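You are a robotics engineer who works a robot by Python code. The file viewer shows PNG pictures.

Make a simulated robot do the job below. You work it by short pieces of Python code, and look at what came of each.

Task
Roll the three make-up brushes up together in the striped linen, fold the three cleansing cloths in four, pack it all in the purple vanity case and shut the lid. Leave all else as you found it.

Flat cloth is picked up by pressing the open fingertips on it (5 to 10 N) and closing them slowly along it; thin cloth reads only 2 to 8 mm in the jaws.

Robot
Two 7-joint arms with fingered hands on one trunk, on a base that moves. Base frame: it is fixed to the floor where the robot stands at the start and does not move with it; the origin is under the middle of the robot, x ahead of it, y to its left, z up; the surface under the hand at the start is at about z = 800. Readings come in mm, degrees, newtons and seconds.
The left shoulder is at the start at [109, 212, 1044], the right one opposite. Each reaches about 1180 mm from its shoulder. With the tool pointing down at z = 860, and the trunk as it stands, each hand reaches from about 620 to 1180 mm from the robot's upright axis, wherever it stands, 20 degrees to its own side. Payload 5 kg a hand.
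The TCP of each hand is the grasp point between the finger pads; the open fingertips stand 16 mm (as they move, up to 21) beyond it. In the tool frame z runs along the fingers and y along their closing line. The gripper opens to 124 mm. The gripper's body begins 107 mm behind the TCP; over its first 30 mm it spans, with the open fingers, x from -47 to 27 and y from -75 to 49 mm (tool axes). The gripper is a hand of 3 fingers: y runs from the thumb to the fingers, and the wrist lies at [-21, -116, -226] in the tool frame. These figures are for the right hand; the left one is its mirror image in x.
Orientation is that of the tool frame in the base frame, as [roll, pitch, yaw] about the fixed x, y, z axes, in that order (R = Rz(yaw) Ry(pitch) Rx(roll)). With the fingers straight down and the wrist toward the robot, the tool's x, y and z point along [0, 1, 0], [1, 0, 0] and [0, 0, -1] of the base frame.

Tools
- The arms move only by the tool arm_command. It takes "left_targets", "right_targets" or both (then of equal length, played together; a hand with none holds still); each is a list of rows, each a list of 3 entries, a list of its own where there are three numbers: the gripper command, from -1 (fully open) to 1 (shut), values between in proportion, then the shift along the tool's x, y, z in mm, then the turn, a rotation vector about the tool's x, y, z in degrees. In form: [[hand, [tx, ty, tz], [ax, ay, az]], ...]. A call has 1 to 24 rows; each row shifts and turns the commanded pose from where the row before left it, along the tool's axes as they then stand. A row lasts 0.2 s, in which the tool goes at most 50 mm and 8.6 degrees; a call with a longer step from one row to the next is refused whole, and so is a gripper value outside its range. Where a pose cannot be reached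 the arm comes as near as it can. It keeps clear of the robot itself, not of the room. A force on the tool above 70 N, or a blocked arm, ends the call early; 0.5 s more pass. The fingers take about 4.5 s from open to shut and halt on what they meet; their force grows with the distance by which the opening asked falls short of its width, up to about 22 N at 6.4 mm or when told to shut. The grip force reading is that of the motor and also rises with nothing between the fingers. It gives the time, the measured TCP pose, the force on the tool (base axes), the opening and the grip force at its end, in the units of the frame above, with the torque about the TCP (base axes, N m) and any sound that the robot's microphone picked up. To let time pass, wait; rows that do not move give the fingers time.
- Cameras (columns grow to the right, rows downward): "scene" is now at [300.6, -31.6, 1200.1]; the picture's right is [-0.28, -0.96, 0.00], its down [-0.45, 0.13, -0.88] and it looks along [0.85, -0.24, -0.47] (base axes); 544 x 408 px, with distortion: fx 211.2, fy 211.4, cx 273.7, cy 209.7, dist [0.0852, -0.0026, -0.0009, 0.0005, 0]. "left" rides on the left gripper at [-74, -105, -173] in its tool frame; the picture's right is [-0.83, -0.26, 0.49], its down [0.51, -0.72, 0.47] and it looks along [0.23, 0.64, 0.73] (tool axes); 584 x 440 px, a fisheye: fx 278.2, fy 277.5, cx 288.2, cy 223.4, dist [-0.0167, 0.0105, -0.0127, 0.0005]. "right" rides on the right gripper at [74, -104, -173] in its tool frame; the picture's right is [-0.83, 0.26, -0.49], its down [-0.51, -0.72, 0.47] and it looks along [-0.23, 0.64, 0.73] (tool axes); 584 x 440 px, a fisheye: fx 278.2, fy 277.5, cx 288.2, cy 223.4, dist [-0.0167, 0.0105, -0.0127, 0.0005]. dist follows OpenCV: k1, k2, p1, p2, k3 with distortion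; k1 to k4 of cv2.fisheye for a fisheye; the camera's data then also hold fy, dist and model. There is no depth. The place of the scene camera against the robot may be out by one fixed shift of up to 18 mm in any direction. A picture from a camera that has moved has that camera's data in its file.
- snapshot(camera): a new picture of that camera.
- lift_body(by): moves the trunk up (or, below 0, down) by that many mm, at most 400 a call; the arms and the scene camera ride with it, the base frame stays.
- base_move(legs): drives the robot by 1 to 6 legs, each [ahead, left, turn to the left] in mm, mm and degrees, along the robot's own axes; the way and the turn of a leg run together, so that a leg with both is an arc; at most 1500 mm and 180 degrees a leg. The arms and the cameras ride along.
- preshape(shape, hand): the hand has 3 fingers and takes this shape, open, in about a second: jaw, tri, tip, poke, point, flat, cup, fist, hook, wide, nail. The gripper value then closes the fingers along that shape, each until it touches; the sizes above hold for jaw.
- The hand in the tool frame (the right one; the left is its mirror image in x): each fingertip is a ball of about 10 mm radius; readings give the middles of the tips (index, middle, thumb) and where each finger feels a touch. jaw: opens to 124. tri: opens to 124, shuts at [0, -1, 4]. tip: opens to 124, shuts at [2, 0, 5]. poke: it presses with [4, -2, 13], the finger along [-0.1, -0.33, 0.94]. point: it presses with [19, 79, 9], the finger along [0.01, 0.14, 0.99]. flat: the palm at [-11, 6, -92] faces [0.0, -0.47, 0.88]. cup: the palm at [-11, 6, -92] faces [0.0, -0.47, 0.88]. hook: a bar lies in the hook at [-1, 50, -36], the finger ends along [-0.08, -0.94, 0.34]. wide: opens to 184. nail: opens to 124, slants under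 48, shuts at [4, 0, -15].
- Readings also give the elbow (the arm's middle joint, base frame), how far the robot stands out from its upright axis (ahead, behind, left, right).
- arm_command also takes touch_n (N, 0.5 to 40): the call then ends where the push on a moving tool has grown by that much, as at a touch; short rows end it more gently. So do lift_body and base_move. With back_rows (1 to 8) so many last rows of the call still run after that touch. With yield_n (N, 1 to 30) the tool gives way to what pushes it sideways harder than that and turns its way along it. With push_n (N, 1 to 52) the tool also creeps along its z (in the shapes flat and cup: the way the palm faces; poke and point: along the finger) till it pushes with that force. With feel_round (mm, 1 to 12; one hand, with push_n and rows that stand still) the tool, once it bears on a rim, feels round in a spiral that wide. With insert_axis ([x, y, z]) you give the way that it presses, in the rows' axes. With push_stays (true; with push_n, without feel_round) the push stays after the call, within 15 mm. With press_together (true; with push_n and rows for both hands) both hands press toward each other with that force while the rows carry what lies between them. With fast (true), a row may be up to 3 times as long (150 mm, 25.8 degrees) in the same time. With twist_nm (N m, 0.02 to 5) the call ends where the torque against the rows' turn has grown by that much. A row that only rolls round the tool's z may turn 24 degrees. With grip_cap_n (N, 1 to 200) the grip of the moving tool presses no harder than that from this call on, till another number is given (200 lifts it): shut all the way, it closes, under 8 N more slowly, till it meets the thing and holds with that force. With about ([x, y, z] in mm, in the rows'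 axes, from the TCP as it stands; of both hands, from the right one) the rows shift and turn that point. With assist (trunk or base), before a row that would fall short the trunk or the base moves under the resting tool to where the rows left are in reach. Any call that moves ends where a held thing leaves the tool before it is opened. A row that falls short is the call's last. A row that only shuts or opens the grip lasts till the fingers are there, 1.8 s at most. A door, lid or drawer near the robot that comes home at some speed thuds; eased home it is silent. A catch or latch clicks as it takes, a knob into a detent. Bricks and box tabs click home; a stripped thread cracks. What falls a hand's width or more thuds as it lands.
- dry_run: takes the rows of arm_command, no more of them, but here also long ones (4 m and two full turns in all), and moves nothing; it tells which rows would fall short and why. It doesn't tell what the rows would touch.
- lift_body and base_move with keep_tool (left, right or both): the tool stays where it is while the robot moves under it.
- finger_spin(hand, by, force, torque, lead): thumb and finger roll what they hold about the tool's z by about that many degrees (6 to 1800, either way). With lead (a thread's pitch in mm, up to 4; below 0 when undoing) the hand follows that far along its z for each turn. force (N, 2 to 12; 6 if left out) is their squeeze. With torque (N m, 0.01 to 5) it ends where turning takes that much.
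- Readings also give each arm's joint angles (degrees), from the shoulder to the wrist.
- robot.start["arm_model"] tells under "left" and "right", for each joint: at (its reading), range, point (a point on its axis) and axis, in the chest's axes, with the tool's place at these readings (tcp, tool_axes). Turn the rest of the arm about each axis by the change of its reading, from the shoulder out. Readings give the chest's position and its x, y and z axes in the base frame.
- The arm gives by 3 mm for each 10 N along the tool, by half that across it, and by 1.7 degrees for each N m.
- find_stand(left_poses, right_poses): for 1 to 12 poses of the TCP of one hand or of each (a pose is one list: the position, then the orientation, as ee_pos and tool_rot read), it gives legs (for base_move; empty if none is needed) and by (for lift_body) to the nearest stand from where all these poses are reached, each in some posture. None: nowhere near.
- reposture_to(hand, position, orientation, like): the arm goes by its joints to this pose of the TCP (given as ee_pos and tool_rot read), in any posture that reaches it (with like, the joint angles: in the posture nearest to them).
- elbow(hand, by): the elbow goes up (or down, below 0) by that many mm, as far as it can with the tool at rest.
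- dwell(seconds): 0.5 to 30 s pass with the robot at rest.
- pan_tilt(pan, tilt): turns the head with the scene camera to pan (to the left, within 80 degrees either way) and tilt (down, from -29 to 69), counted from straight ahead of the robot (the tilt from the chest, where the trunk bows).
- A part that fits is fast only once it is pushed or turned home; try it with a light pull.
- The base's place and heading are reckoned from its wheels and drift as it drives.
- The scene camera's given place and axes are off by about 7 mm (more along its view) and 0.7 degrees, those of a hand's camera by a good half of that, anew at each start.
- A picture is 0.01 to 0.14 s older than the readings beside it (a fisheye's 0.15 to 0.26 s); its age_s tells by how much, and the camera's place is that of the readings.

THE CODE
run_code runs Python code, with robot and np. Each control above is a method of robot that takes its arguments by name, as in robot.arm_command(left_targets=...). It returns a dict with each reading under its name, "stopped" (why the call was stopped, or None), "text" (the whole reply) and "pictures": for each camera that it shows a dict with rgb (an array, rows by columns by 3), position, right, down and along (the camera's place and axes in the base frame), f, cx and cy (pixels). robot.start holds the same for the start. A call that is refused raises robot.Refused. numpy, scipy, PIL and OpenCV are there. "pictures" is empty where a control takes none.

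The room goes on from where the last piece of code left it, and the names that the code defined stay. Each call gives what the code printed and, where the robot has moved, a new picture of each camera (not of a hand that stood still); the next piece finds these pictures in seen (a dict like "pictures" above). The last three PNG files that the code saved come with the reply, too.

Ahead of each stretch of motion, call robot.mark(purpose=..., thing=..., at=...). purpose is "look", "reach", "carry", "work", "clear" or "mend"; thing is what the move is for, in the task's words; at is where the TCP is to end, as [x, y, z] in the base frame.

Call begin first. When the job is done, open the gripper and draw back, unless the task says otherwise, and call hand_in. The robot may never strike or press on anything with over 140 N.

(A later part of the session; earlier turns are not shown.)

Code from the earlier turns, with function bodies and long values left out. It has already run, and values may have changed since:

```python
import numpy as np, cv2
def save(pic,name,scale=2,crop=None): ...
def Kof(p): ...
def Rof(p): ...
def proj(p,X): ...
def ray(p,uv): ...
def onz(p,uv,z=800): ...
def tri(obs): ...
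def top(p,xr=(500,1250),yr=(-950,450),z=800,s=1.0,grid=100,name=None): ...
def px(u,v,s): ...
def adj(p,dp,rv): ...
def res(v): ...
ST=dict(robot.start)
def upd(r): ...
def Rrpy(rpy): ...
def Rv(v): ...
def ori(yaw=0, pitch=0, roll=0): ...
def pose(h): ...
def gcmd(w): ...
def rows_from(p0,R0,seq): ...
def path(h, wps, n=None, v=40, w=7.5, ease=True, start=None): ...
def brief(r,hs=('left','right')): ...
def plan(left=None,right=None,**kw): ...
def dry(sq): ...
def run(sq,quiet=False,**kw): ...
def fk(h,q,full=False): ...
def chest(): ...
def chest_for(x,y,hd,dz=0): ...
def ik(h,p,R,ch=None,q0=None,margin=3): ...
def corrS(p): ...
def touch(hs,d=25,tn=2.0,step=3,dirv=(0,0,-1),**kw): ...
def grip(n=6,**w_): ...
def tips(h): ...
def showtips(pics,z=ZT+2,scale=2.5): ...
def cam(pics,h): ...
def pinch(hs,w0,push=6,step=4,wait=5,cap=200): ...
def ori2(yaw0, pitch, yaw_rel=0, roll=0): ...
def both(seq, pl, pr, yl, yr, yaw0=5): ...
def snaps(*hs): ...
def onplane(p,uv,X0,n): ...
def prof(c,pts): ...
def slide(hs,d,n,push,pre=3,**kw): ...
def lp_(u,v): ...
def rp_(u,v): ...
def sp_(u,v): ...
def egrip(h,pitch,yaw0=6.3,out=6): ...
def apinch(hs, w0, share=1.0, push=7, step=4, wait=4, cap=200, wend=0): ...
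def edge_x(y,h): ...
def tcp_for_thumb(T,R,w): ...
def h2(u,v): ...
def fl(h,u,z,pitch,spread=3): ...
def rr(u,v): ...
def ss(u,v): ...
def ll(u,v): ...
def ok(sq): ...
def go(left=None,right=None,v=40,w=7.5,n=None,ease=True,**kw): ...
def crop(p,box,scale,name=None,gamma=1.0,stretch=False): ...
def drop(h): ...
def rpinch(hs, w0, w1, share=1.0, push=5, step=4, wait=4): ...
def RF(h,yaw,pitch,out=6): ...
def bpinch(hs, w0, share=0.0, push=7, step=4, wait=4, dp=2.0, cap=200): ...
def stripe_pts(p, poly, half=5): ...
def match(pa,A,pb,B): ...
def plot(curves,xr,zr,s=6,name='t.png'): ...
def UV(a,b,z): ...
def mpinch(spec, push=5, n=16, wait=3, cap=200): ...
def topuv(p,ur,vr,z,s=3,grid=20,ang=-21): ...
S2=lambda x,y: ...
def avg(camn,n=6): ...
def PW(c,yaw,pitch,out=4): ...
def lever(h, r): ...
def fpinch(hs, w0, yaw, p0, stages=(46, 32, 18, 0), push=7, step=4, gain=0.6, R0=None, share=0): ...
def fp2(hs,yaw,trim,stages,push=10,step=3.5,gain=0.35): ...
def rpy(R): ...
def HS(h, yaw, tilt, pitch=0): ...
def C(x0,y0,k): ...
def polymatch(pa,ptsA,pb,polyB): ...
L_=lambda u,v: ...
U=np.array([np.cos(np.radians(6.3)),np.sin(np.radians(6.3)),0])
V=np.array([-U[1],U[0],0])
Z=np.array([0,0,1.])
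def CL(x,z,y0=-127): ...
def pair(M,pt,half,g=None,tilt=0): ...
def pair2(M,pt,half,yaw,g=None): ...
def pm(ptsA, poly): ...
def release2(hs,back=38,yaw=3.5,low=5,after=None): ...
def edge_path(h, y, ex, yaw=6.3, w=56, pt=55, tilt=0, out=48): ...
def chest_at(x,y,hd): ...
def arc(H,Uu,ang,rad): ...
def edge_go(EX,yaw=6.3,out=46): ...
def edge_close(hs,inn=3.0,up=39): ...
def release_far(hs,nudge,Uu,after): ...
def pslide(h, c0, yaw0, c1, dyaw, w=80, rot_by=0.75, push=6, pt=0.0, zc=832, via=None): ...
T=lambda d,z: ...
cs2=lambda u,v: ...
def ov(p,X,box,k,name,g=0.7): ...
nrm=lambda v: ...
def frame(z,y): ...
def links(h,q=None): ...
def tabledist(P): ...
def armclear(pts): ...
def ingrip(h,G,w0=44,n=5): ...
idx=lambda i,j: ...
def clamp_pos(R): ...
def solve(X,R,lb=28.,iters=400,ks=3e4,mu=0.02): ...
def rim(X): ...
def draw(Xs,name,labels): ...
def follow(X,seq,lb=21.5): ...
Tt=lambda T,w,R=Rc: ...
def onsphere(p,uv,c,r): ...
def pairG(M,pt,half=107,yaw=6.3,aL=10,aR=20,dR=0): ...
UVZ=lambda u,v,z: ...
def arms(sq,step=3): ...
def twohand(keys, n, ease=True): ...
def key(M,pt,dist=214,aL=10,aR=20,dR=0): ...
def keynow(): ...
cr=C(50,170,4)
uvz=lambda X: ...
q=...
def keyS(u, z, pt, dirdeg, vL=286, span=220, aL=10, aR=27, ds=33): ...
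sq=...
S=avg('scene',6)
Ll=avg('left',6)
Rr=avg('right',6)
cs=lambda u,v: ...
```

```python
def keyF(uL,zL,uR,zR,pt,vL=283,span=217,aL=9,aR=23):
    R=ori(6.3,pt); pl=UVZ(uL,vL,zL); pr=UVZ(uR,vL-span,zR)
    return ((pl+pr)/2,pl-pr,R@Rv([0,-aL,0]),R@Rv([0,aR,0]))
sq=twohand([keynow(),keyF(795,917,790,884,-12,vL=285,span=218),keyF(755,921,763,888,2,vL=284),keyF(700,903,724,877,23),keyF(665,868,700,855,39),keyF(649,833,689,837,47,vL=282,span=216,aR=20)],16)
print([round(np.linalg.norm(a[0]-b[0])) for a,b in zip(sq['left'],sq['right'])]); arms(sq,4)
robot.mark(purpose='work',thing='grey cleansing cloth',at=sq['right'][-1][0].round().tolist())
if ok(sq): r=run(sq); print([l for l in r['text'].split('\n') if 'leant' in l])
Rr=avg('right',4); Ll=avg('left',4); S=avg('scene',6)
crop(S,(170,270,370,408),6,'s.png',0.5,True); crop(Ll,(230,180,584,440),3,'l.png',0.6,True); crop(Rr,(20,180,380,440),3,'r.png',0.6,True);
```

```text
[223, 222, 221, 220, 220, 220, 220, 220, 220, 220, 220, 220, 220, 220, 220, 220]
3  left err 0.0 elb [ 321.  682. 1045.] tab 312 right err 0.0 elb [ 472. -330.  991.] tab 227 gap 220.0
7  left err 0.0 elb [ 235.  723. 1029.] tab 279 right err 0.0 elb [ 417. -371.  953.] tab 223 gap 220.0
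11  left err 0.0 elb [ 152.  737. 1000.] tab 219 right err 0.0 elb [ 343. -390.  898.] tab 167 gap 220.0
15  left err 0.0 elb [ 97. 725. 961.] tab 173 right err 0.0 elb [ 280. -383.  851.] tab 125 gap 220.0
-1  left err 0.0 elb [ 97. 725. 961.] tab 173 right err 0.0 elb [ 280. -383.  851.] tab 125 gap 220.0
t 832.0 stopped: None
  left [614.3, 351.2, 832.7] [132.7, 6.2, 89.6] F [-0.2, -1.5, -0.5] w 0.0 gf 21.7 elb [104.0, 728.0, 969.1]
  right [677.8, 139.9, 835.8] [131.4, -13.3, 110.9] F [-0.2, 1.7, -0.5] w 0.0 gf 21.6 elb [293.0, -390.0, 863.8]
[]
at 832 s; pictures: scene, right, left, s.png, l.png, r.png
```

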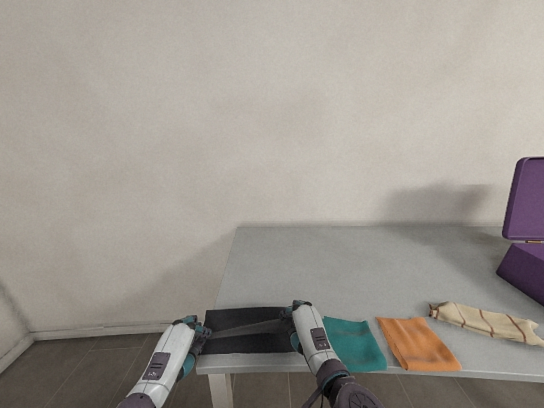

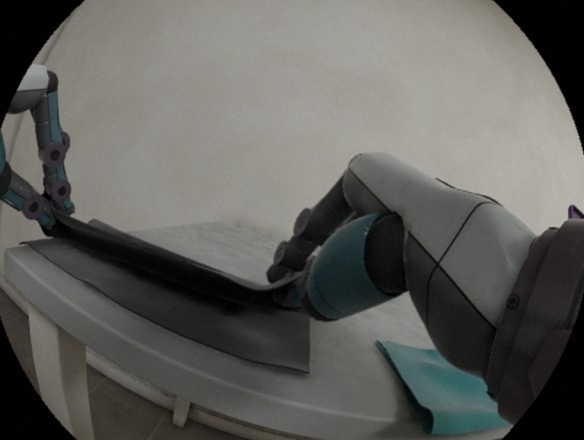

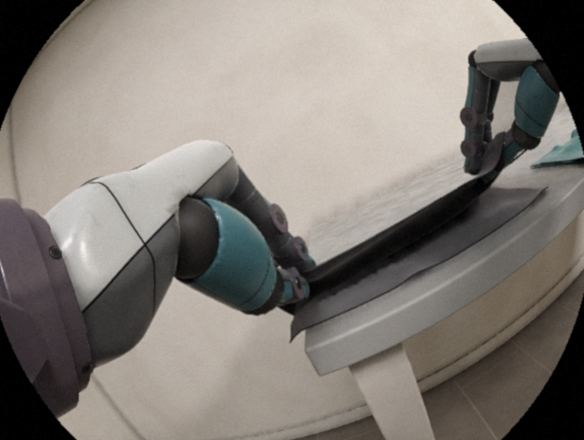

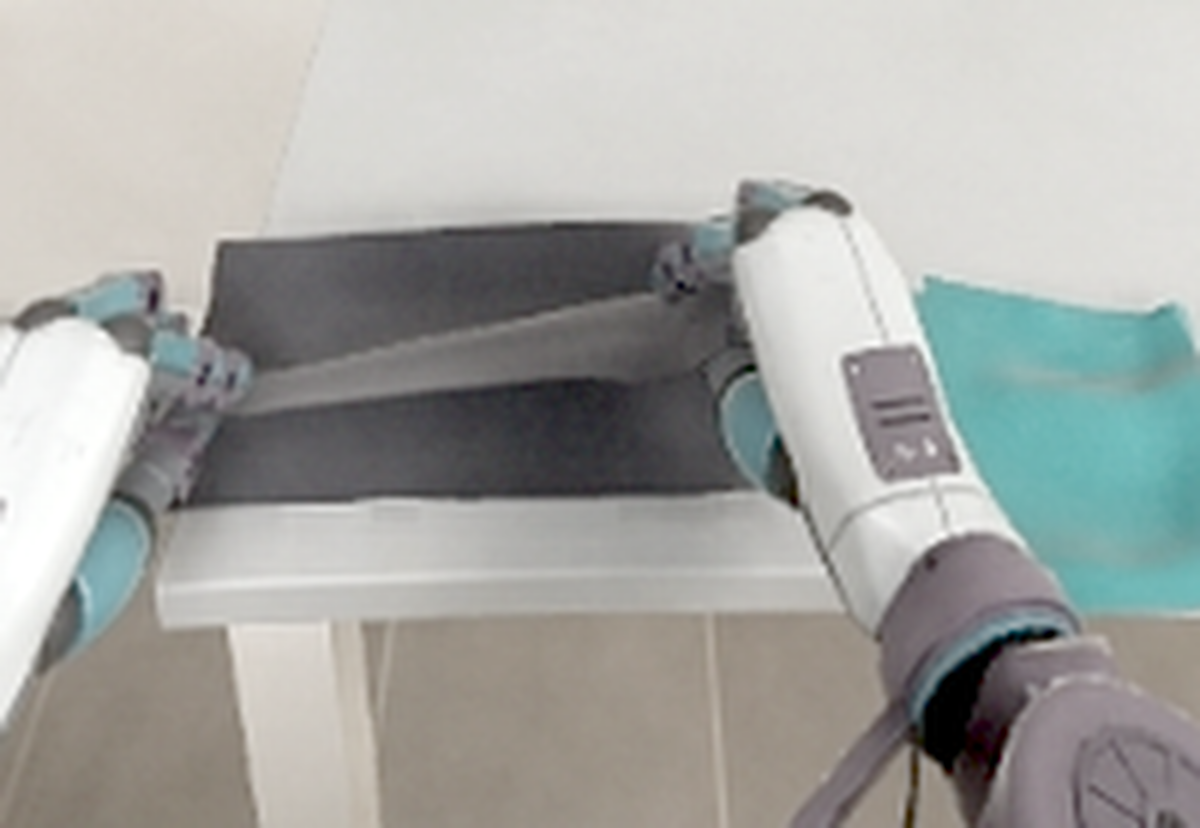

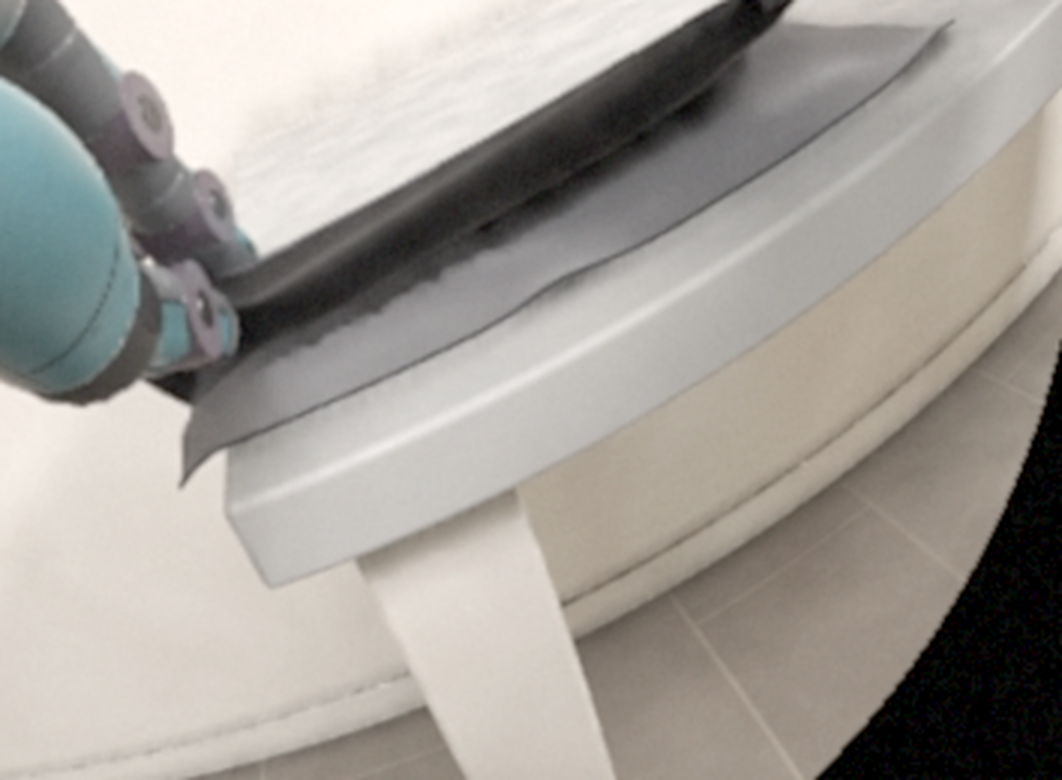

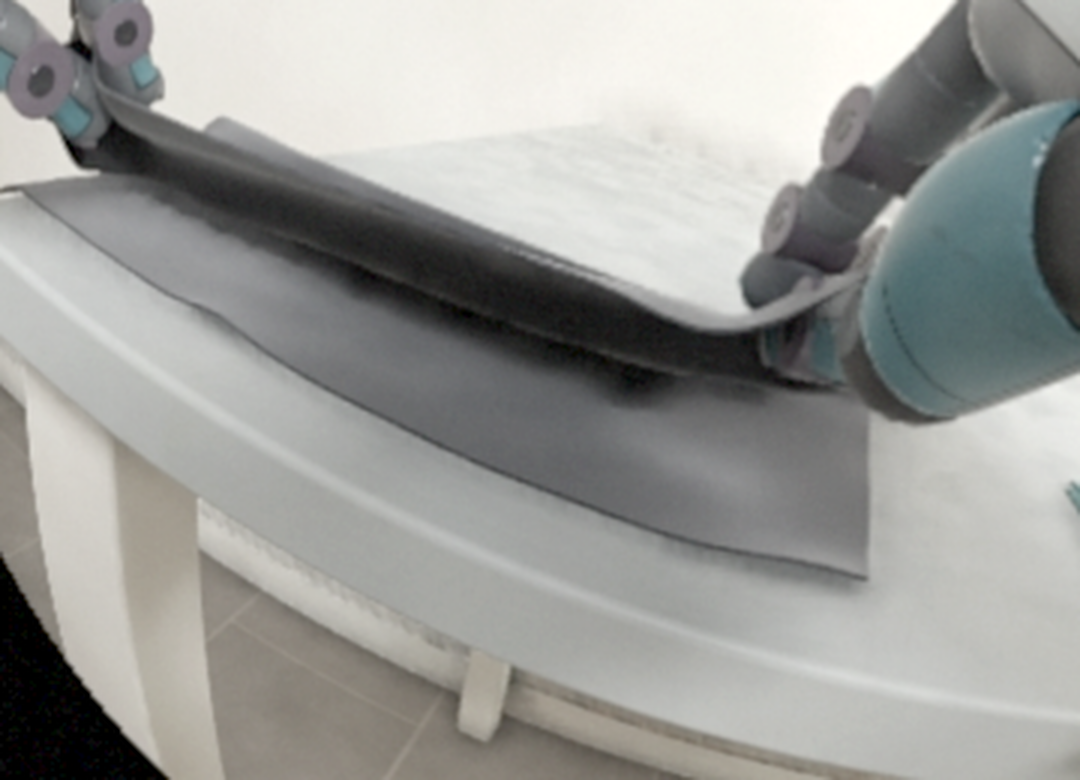

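```python
cs=lambda u,v:C(170,270,6)(u-17,v)
print('spine',[uvz(onz(S,cs(*a),818)[0]) for a in [(220,243),(450,228),(680,222)]])
print('hem',[uvz(onz(S,cs(*a),798)[0]) for a in [(190,506),(450,498),(740,490)]])
cr=C(20,180,3); cl=C(230,180,3)
print('top edge',[uvz(x) for x,_ in polymatch(S,[cs(*a) for a in [(260,412),(400,394),(560,378),(640,382),(700,368)]],Rr,[cr(*b) for b in [(105,95),(180,135),(350,200),(500,255),(620,295),(690,328),(740,330),(800,305),(860,275)]])])
print('spine L',tri([(S,cs(220,243)),(Rr,cr(220,120))]))
print('BR',uvz(tri([(Ll,cl(955,20)),(Rr,cr(866,578))])[0]))
```

```text
spine [array([741., 302., 818.]), array([746., 190., 818.]), array([747.,  74., 818.])]
hem [array([632., 283., 798.]), array([631., 175., 798.]), array([633.,  53., 798.])]
top edge [array([650., 256., 826.]), array([655., 198., 828.]), array([658., 130., 831.]), array([655.,  95., 832.]), array([651.,  69., 847.])]
spine L (array([711.1, 388.8, 804.7]), [2.5, 2.5])
BR [620.  42. 804.]
at 832 s; pictures: none, as the robot has not moved
```

```python
sq={}
for h,back,low in (('left',42,4),('right',72,3)):
    p_,R_=pose(h); p_=p_-Z*low-U*4
    s=[(p_+R_[:,1]*k,R_,gcmd(x)) for k,x in ((1,14),(4,20),(7,26),(9,30),(9,30))]
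    p1=s[-1][0]; s+=[(p1-U*back*f,R_,gcmd(34)) for f in (0.12,0.36,0.62,0.85,1.0)]
    sq[h]=s
pl=sq['left'][-1][0]; pr=sq['right'][-1][0]
sq['left']+=path('left',[(pl-U*6+V*18+Z*28,ori(-8,44),gcmd(50)),(UVZ(655,350,880),ori(-55,42),gcmd(56))],start=sq['left'][-1][:2],n=11)
sq['right']+=path('right',[(pr-U*4+Z*35,ori(6.3,38)@Rv([0,16,0]),gcmd(50)),(UVZ(670,40,920),ori(20,8),gcmd(56))],start=sq['right'][-1][:2],n=11)
robot.mark(purpose='clear',thing='grey cleansing cloth',at=sq['left'][-1][0].round().tolist())
arms(sq,4)
if ok(sq): r=run(sq); print([l for l in r['text'].split('\n') if 'leant' in l])
Rr=avg('right',4); Ll=avg('left',4); S=avg('scene',6)
crop(S,(150,270,350,408),6,'s.png',0.5,True); crop(Ll,(150,150,584,440),3,'l.png',0.6,True);
```

```text
3  left err 0.0 elb [105. 728. 969.] tab 173 right err 0.0 elb [ 296. -390.  866.] tab 126 gap 221.0
7  left err 0.0 elb [ 92. 733. 976.] tab 194 right err 0.0 elb [ 272. -402.  864.] tab 160 gap 218.0
11  left err 0.0 elb [  78.  764. 1042.] tab 234 right err 0.0 elb [ 289. -402.  872.] tab 212 gap 233.0
15  left err 0.0 elb [  54.  785. 1124.] tab 263 right err 0.0 elb [ 372. -386.  918.] tab 260 gap 272.0
19  left err 0.0 elb [  61.  754. 1016.] tab 287 right err 0.0 elb [ 432. -361.  962.] tab 253 gap 309.0
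-1  left err 0.0 elb [  71.  751. 1009.] tab 290 right err 0.0 elb [ 437. -358.  966.] tab 253 gap 313.0
t 837.4 stopped: None
  left [612.6, 420.2, 880.6] [137.7, -0.2, 35.5] F [-0.1, 0.2, -0.3] w 55.2 gf 0.1 elb [59.9, 722.0, 952.0]
  right [661.5, 112.8, 920.6] [171.8, -0.1, 109.9] F [0.0, -0.3, -0.7] w 54.3 gf 0.0 elb [436.3, -359.2, 965.1]
[]
at 837 s; pictures: scene, right, left, s.png, l.png
```

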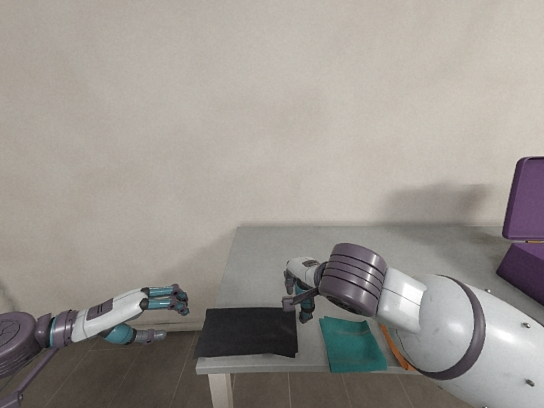

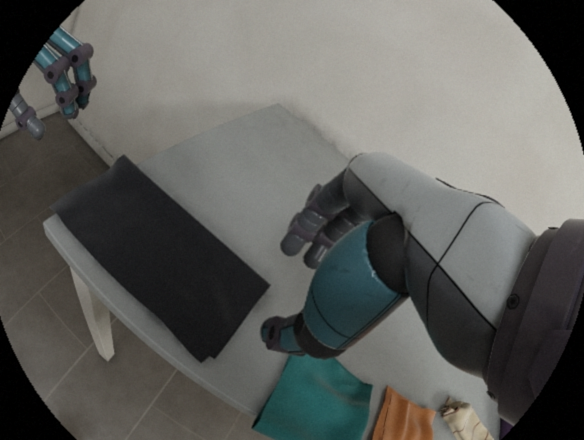

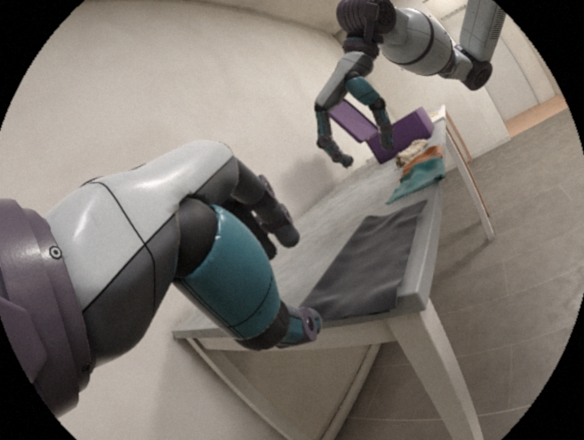

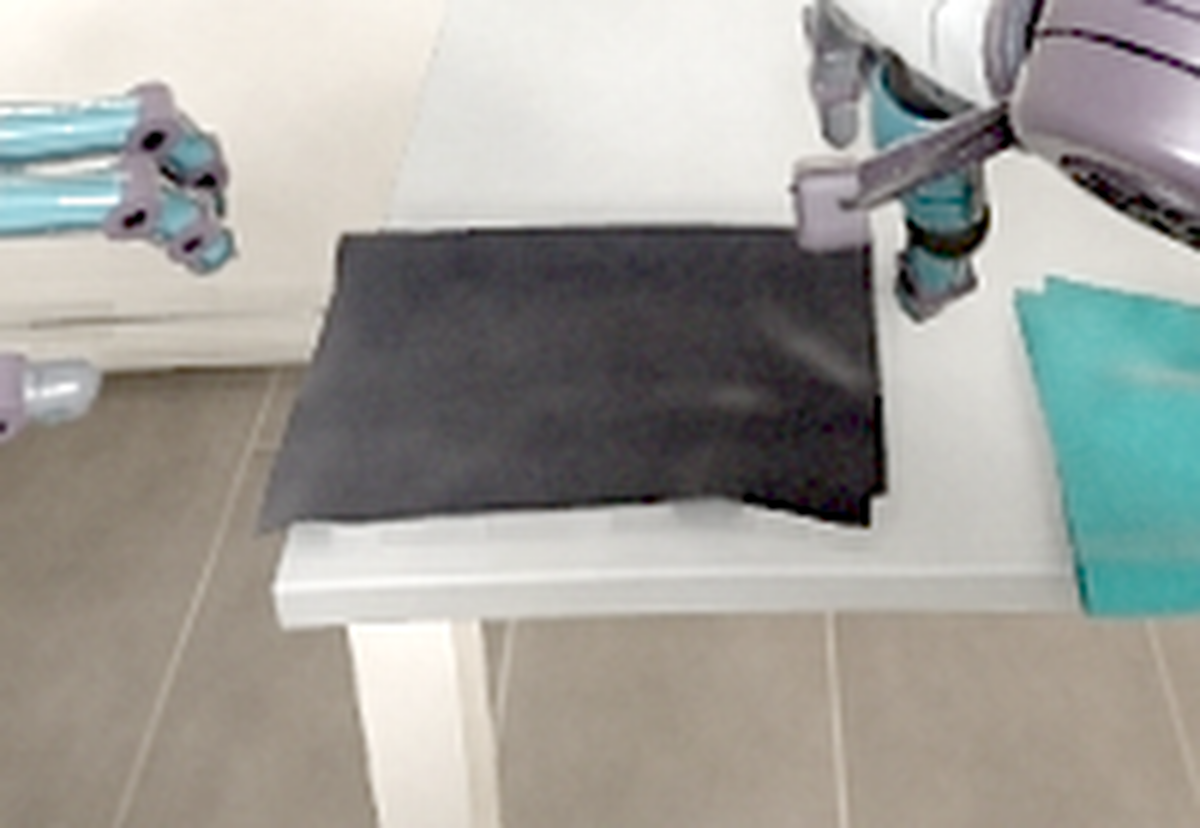

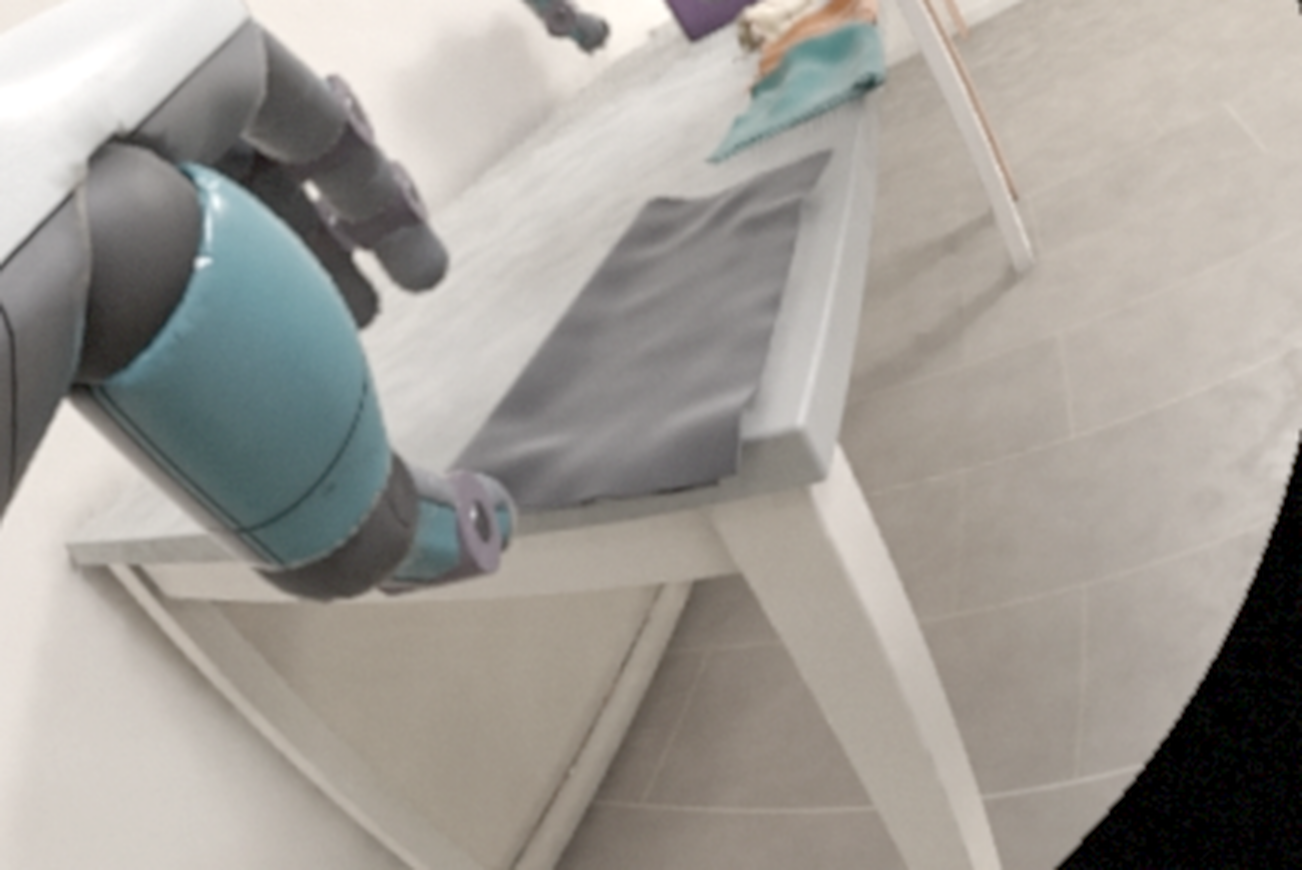

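```python
Ll=avg('left',8); Rr=avg('right',8); S=avg('scene',8)
cl=C(150,150,3); cs=lambda u,v:C(150,270,6)(u-17,v)
print('cam',uvz(Ll['position']))
print('table L',[uvz(onz(Ll,cl(*a),796.5)[0]) for a in [(805,428),(745,440),(180,535),(70,545)]],'under',[uvz(onz(Ll,cl(*a),771.5)[0]) for a in [(825,478),(715,503),(560,527)]])
print('edge',[uvz(x) for x,_ in polymatch(Ll,[cl(*a) for a in [(737,472),(650,492),(580,503),(520,512)]],S,[cs(*b) for b in [(255,535),(290,420),(325,320),(340,235)]])])
print('outline',[uvz(onz(S,cs(*a),z)[0]) for a,z in [((255,535),790),((340,235),815),((870,228),815),((887,492),800),((870,525),800),((700,500),805),((275,585),796.5)]])
crop(Rr,(30,140,290,380),4,'r.png',0.55,True); crop(Ll,(300,270,440,340),9,'l.png',0.7,True);
```

```text
cam [497. 484. 936.]
table L [array([593., 285., 796.]), array([615., 283., 796.]), array([998., 290., 796.]), array([1214.,  297.,  796.])] under [array([597., 280., 772.]), array([638., 281., 772.]), array([709., 281., 772.])]
edge [array([617., 300., 799.]), array([643., 302., 798.]), array([670., 303., 799.]), array([697., 303., 799.])]
outline [array([626., 305., 790.]), array([747., 304., 815.]), array([746.,  39., 815.]), array([631.,  42., 800.]), array([618.,  50., 800.]), array([625., 120., 805.]), array([604., 287., 796.])]
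at 837 s; pictures: r.png, l.png
```

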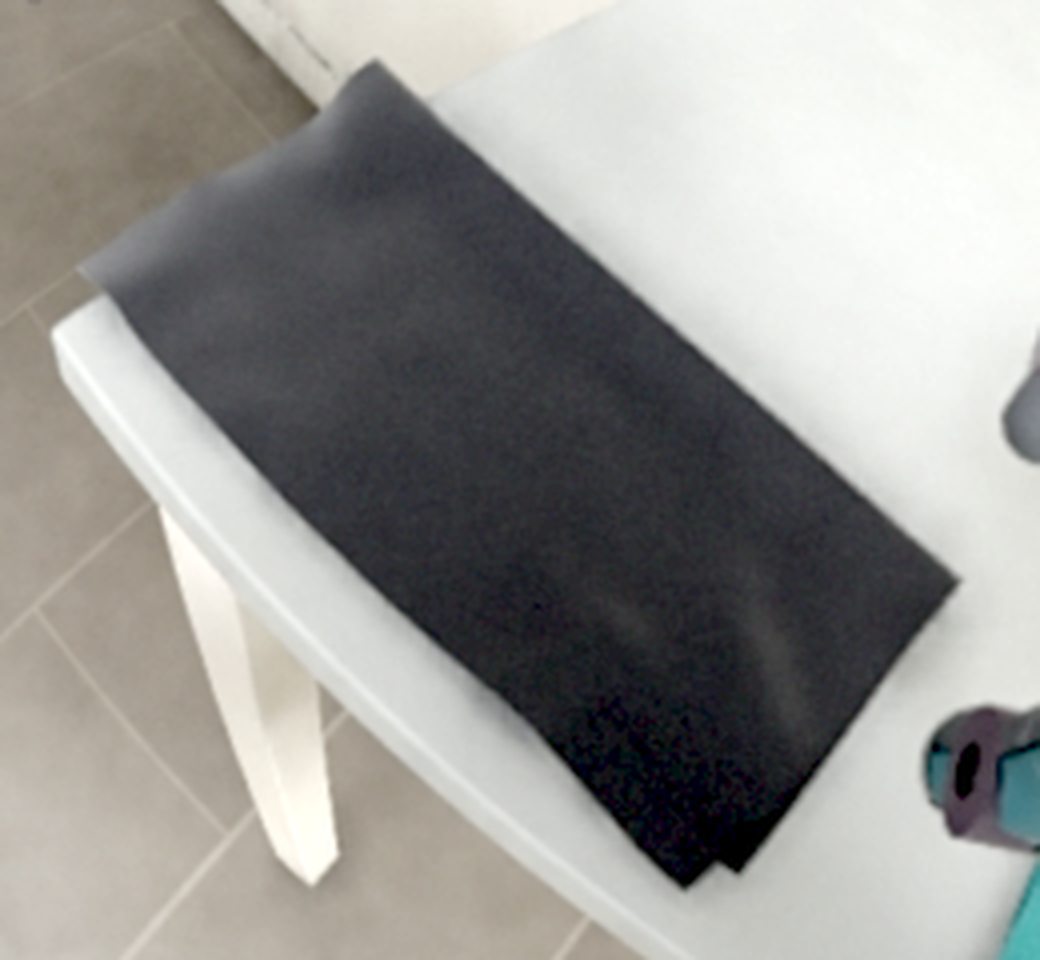

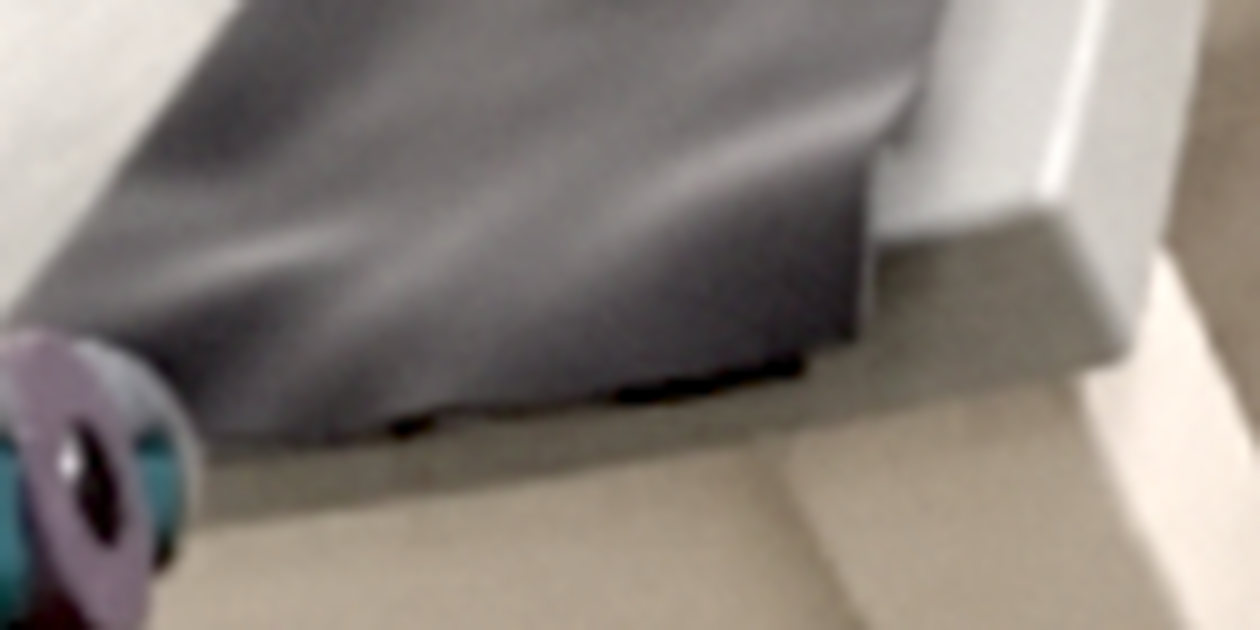

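```python
Rg=ori(-83.7,55); Eg=UVZ(686,284,0)
T=lambda d,z:tcp_for_thumb(Eg+V*d+Z*z,Rg,56)
W=[(T(58,815)-U*6,ori(-76,51),gcmd(56)),(T(44,772),Rg),(T(26,765),Rg),(T(14,766),Rg)]
sq=plan(left=W,v=24,w=6); arms(sq,3)
robot.mark(purpose='reach',thing='grey cleansing cloth',at=W[-1][0].round().tolist())
if ok(sq): r=run(sq); print([l for l in r['text'].split('\n') if 'leant' in l])
print([uvz(t) for t in tips('left')])
Ll=avg('left',5); S=avg('scene',5); Rr=avg('right',4)
crop(S,(150,290,260,400),9,'s.png',0.55,True); crop(Ll,(220,200,460,400),4,'l.png',0.6,True);
```

```text
2  left err 0.0 elb [118. 684. 905.] tab 274
5  left err 0.0 elb [185. 635. 871.] tab 238
8  left err 0.0 elb [203. 612. 857.] tab 198
-1  left err 0.0 elb [203. 612. 857.] tab 198
t 839.6 stopped: None
  left [650.1, 351.9, 797.9] [125.4, 0.2, 5.9] F [-0.7, 0.2, 0.0] w 55.2 gf 0.0 elb [203.0, 613.9, 860.0]
[]
[array([676., 253., 826.]), array([701., 252., 826.]), array([685., 297., 765.])]
at 840 s; pictures: scene, left, s.png, l.png
```

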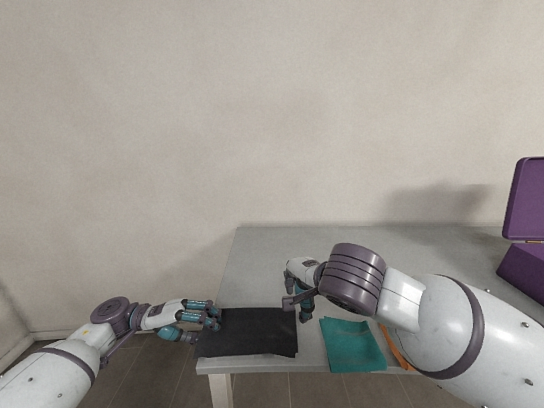

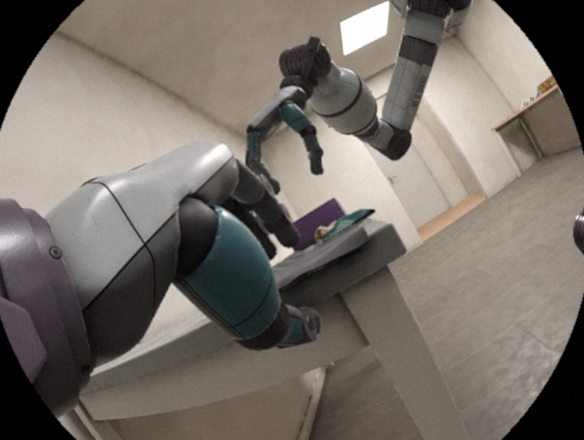

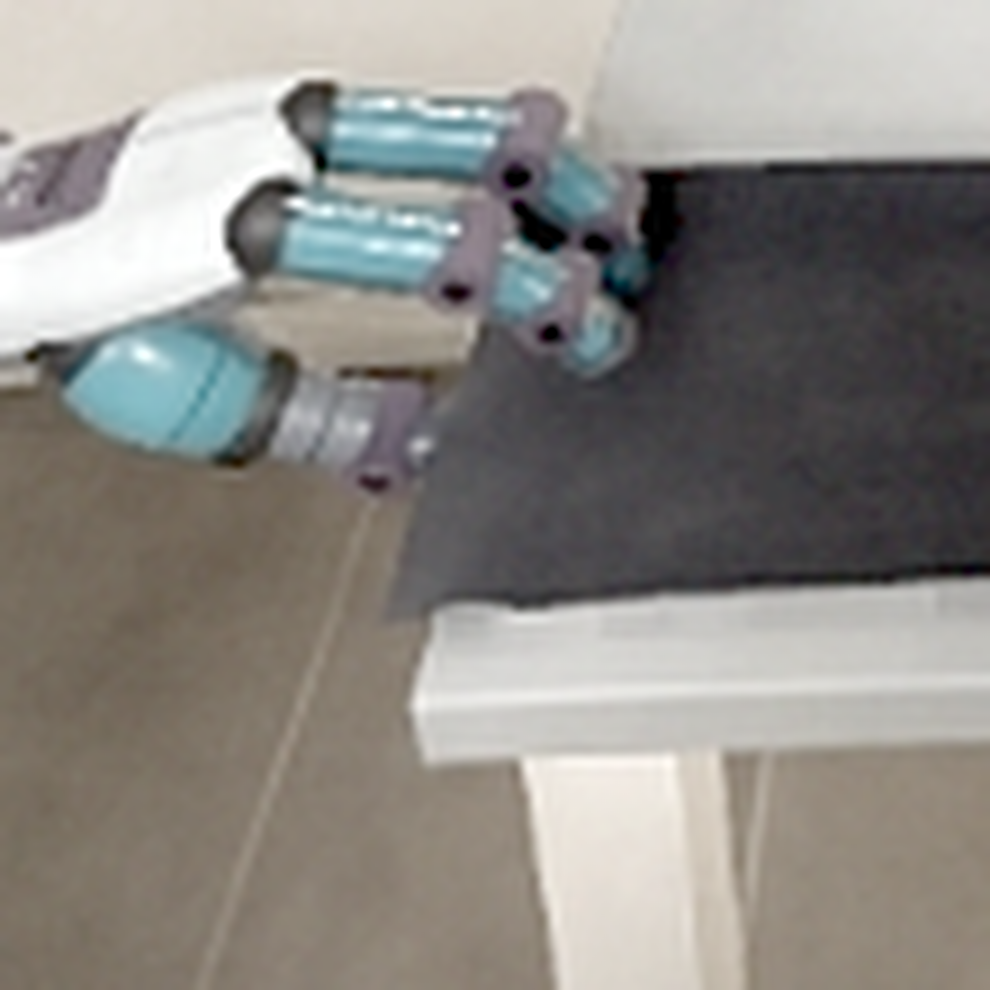

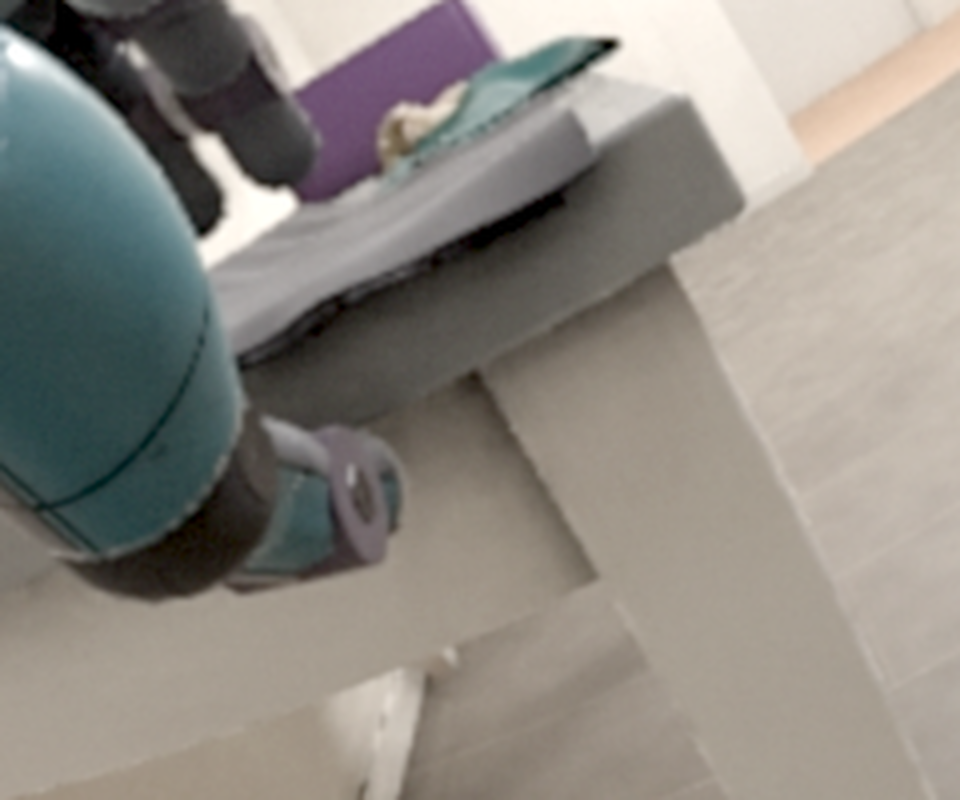

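```python
def edge_close2(h,I,inn=(0.3,0.6,1.2,2.5,4.0),up=39):
    p_,R_=pose(h)
    s=[(p_+I*k+Z*dz*up/37,R_,gcmd(56)) for k,dz in zip(inn,(2,10,20,30,37))]; p1=s[-1][0]
    s+=[(p1-R_[:,1]*k+Z*dz+I*dx,R_,gcmd(x)) for k,dz,dx,x in ((0,2,0,48),(1,3,1,40),(3,3,2,32),(5,3,3,24),(7,3,4,16),(8,3,4,8))]
    s+=[(s[-1][0],R_,1.0)]*3
    r=run({h:s},quiet=True)
    if ST[h+'_grip_force']<18 and not r['stopped']: r=run({h:[(*pose(h),1.0)]*3},quiet=True)
    brief(r,[h]); return r
r=edge_close2('left',-V); print([uvz(t) for t in tips('left')])
Ll=avg('left',5); S=avg('scene',5); Rr=avg('right',4)
crop(S,(170,280,310,380),8,'s.png',0.55,True); crop(Ll,(220,200,460,400),4,'l.png',0.6,True); crop(Rr,(30,110,290,380),4,'r.png',0.55,True);
```

```text
t 844.3 stopped: None
  left [650.8, 349.5, 833.7] [125.4, 0.2, 5.9] F [-0.8, 0.3, 0.1] w 0.0 gf 22.6 elb [204.1, 625.1, 870.0]
[array([681., 270., 834.]), array([701., 270., 834.]), array([686., 279., 821.])]
at 844 s; pictures: scene, left, s.png, l.png, r.png
```

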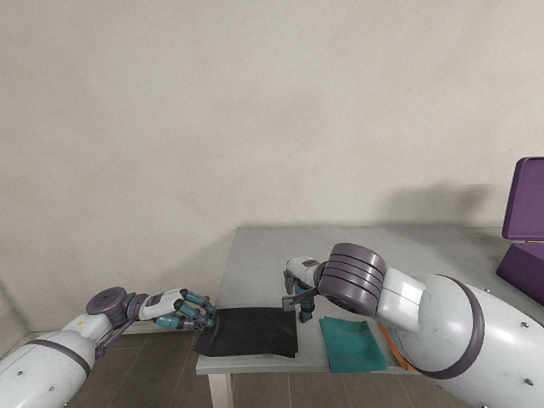

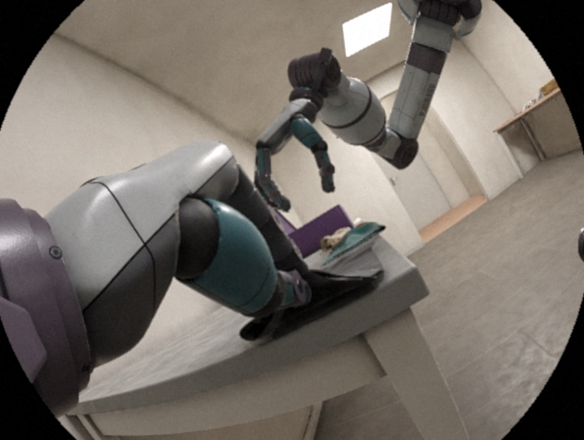

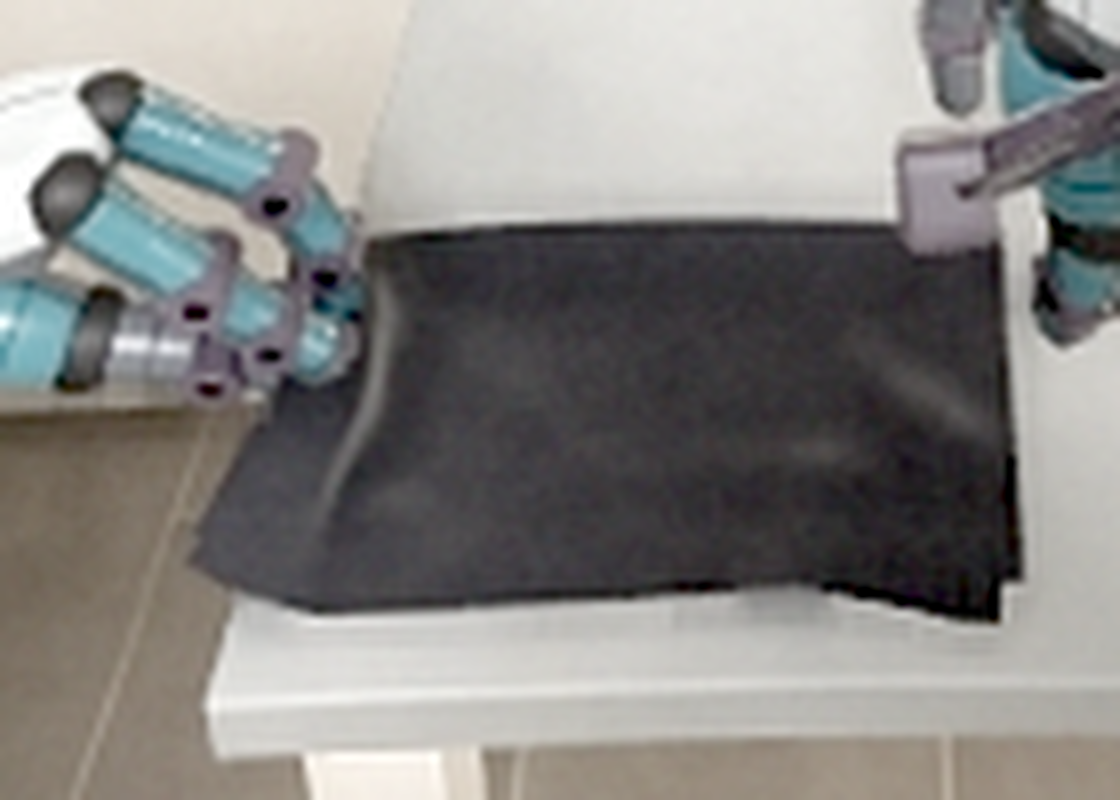

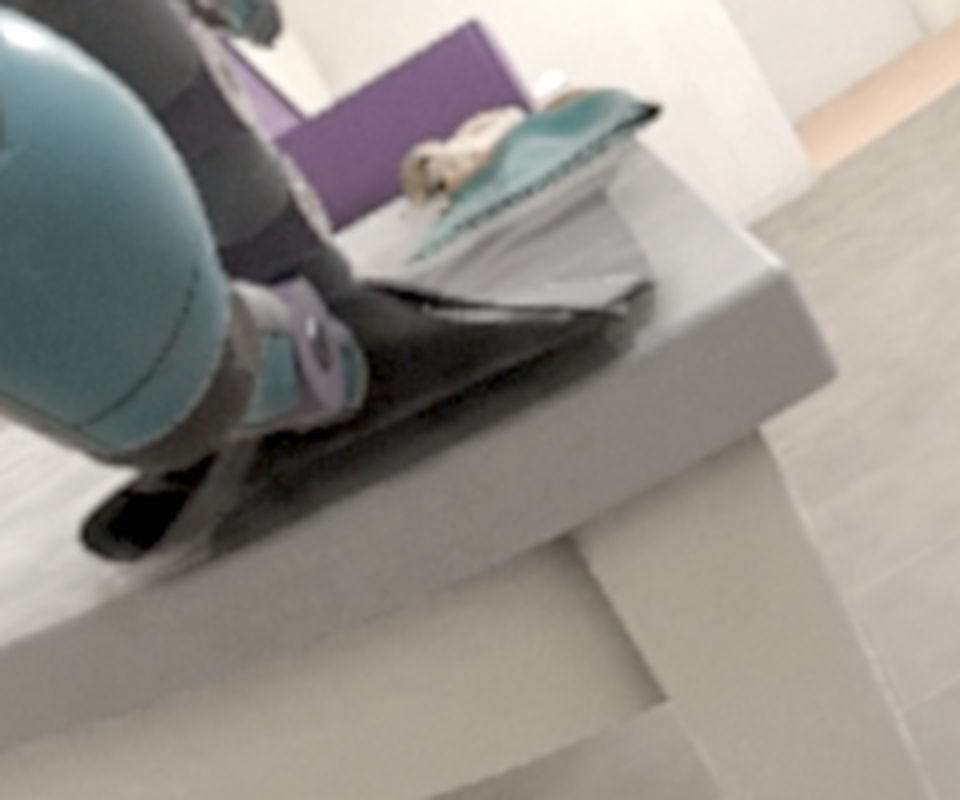

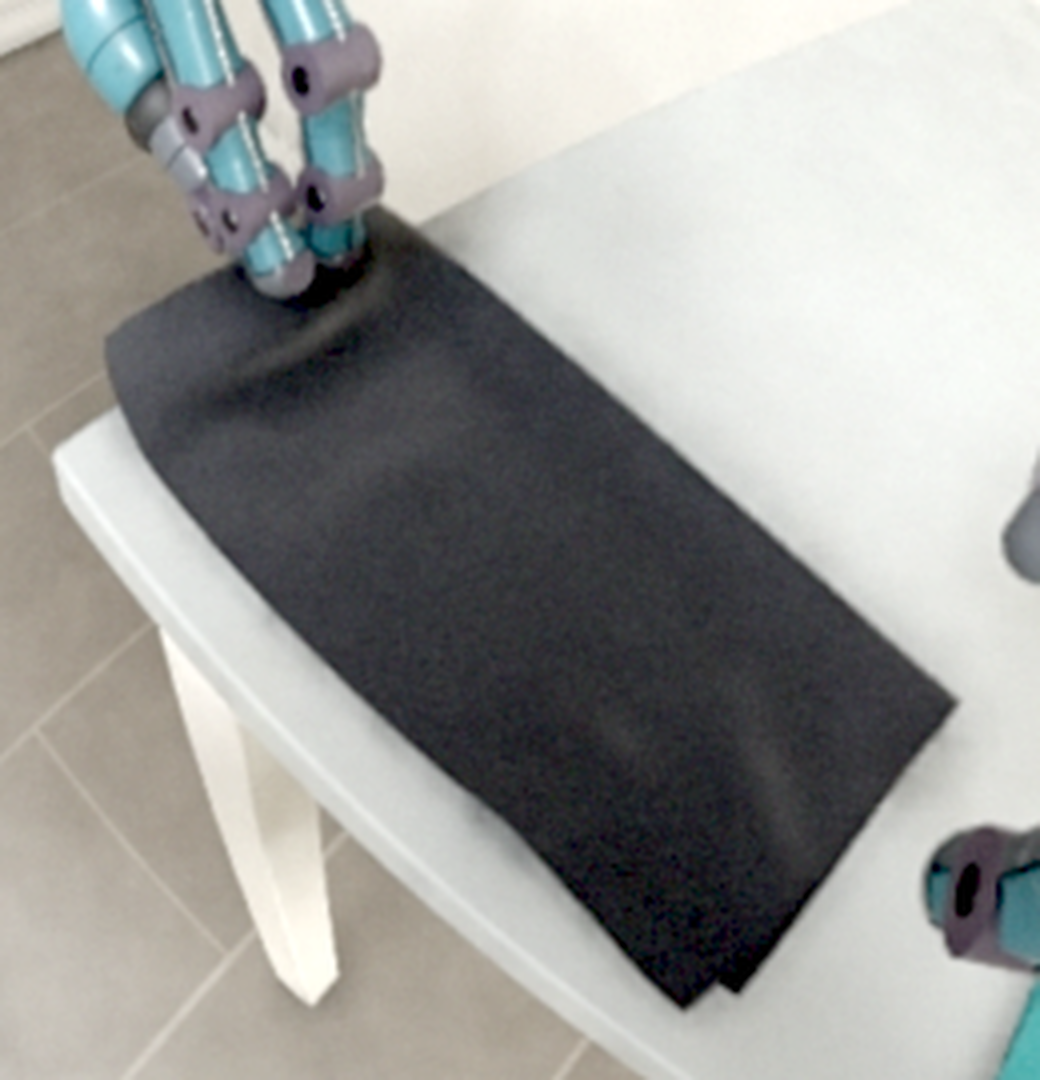

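```python
H=UVZ(685,172,803)
WL=[(arc(H,V,a,rad),ori(-83.7,pt),1.0) for a,rad,pt in ((40,106,38),(65,106,19),(90,106,0),(115,106,-19),(140,107,-37))]+[(UVZ(685,64,838),ori(-83.7,-49),1.0)]
sL=path('left',WL,n=18)
sR=path('right',[(UVZ(680,-150,950),ori(10,8),gcmd(56)),(UVZ(680,-300,950),ori(6.3,8))],n=11); sR+=[sR[-1]]*7
sq={'left':sL,'right':sR}; arms(sq,3); print(ok(sq))
```

```text
2  left err 0.0 elb [221. 657. 912.] tab 222 right err 0.0 elb [ 399. -425.  998.] tab 294 gap 311.0
5  left err 0.0 elb [271. 662. 953.] tab 255 right err 0.0 elb [ 338. -495. 1044.] tab 322 gap 376.0
8  left err 0.0 elb [341. 631. 983.] tab 291 right err 0.0 elb [ 267. -549. 1108.] tab 322 gap 437.0
11  left err 0.0 elb [ 411.  573. 1009.] tab 284 right err 0.0 elb [ 242. -563. 1135.] tab 322 gap 434.0
14  left err 0.0 elb [ 464.  497. 1027.] tab 257 right err 0.0 elb [ 242. -563. 1135.] tab 322 gap 378.0
17  left err 0.0 elb [ 489.  432. 1030.] tab 223 right err 0.0 elb [ 242. -563. 1135.] tab 322 gap 291.0
-1  left err 0.0 elb [ 489.  432. 1030.] tab 223 right err 0.0 elb [ 242. -563. 1135.] tab 322 gap 291.0
True
at 844 s; pictures: scene
```

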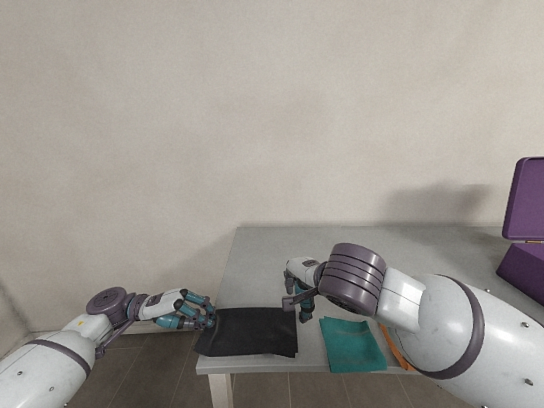

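```python
robot.mark(purpose='work',thing='grey cleansing cloth',at=sL[-1][0].round().tolist())
r=run(sq); print([l for l in r['text'].split('\n') if 'leant' in l]); print([uvz(t) for t in tips('left')])
Ll=avg('left',5); S=avg('scene',5); Rr=avg('right',4)
crop(S,(210,270,340,380),8,'s.png',0.55,True); crop(Ll,(200,180,500,440),4,'l.png',0.55,True);
```

```text
t 848.4 stopped: None
  left [674.4, 138.3, 838.4] [-131.1, -0.1, 6.6] F [-0.5, -0.9, 0.4] w 0.0 gf 21.8 elb [493.9, 435.9, 1044.0]
  right [709.4, -223.5, 950.0] [172.2, 0.1, 96.4] F [0.3, -0.5, -0.3] w 54.3 gf 0.0 elb [243.1, -561.0, 1129.0]
[]
[array([680.,  63., 831.]), array([701.,  64., 832.]), array([686.,  75., 844.])]
at 848 s; pictures: scene, right, left, s.png, l.png
```

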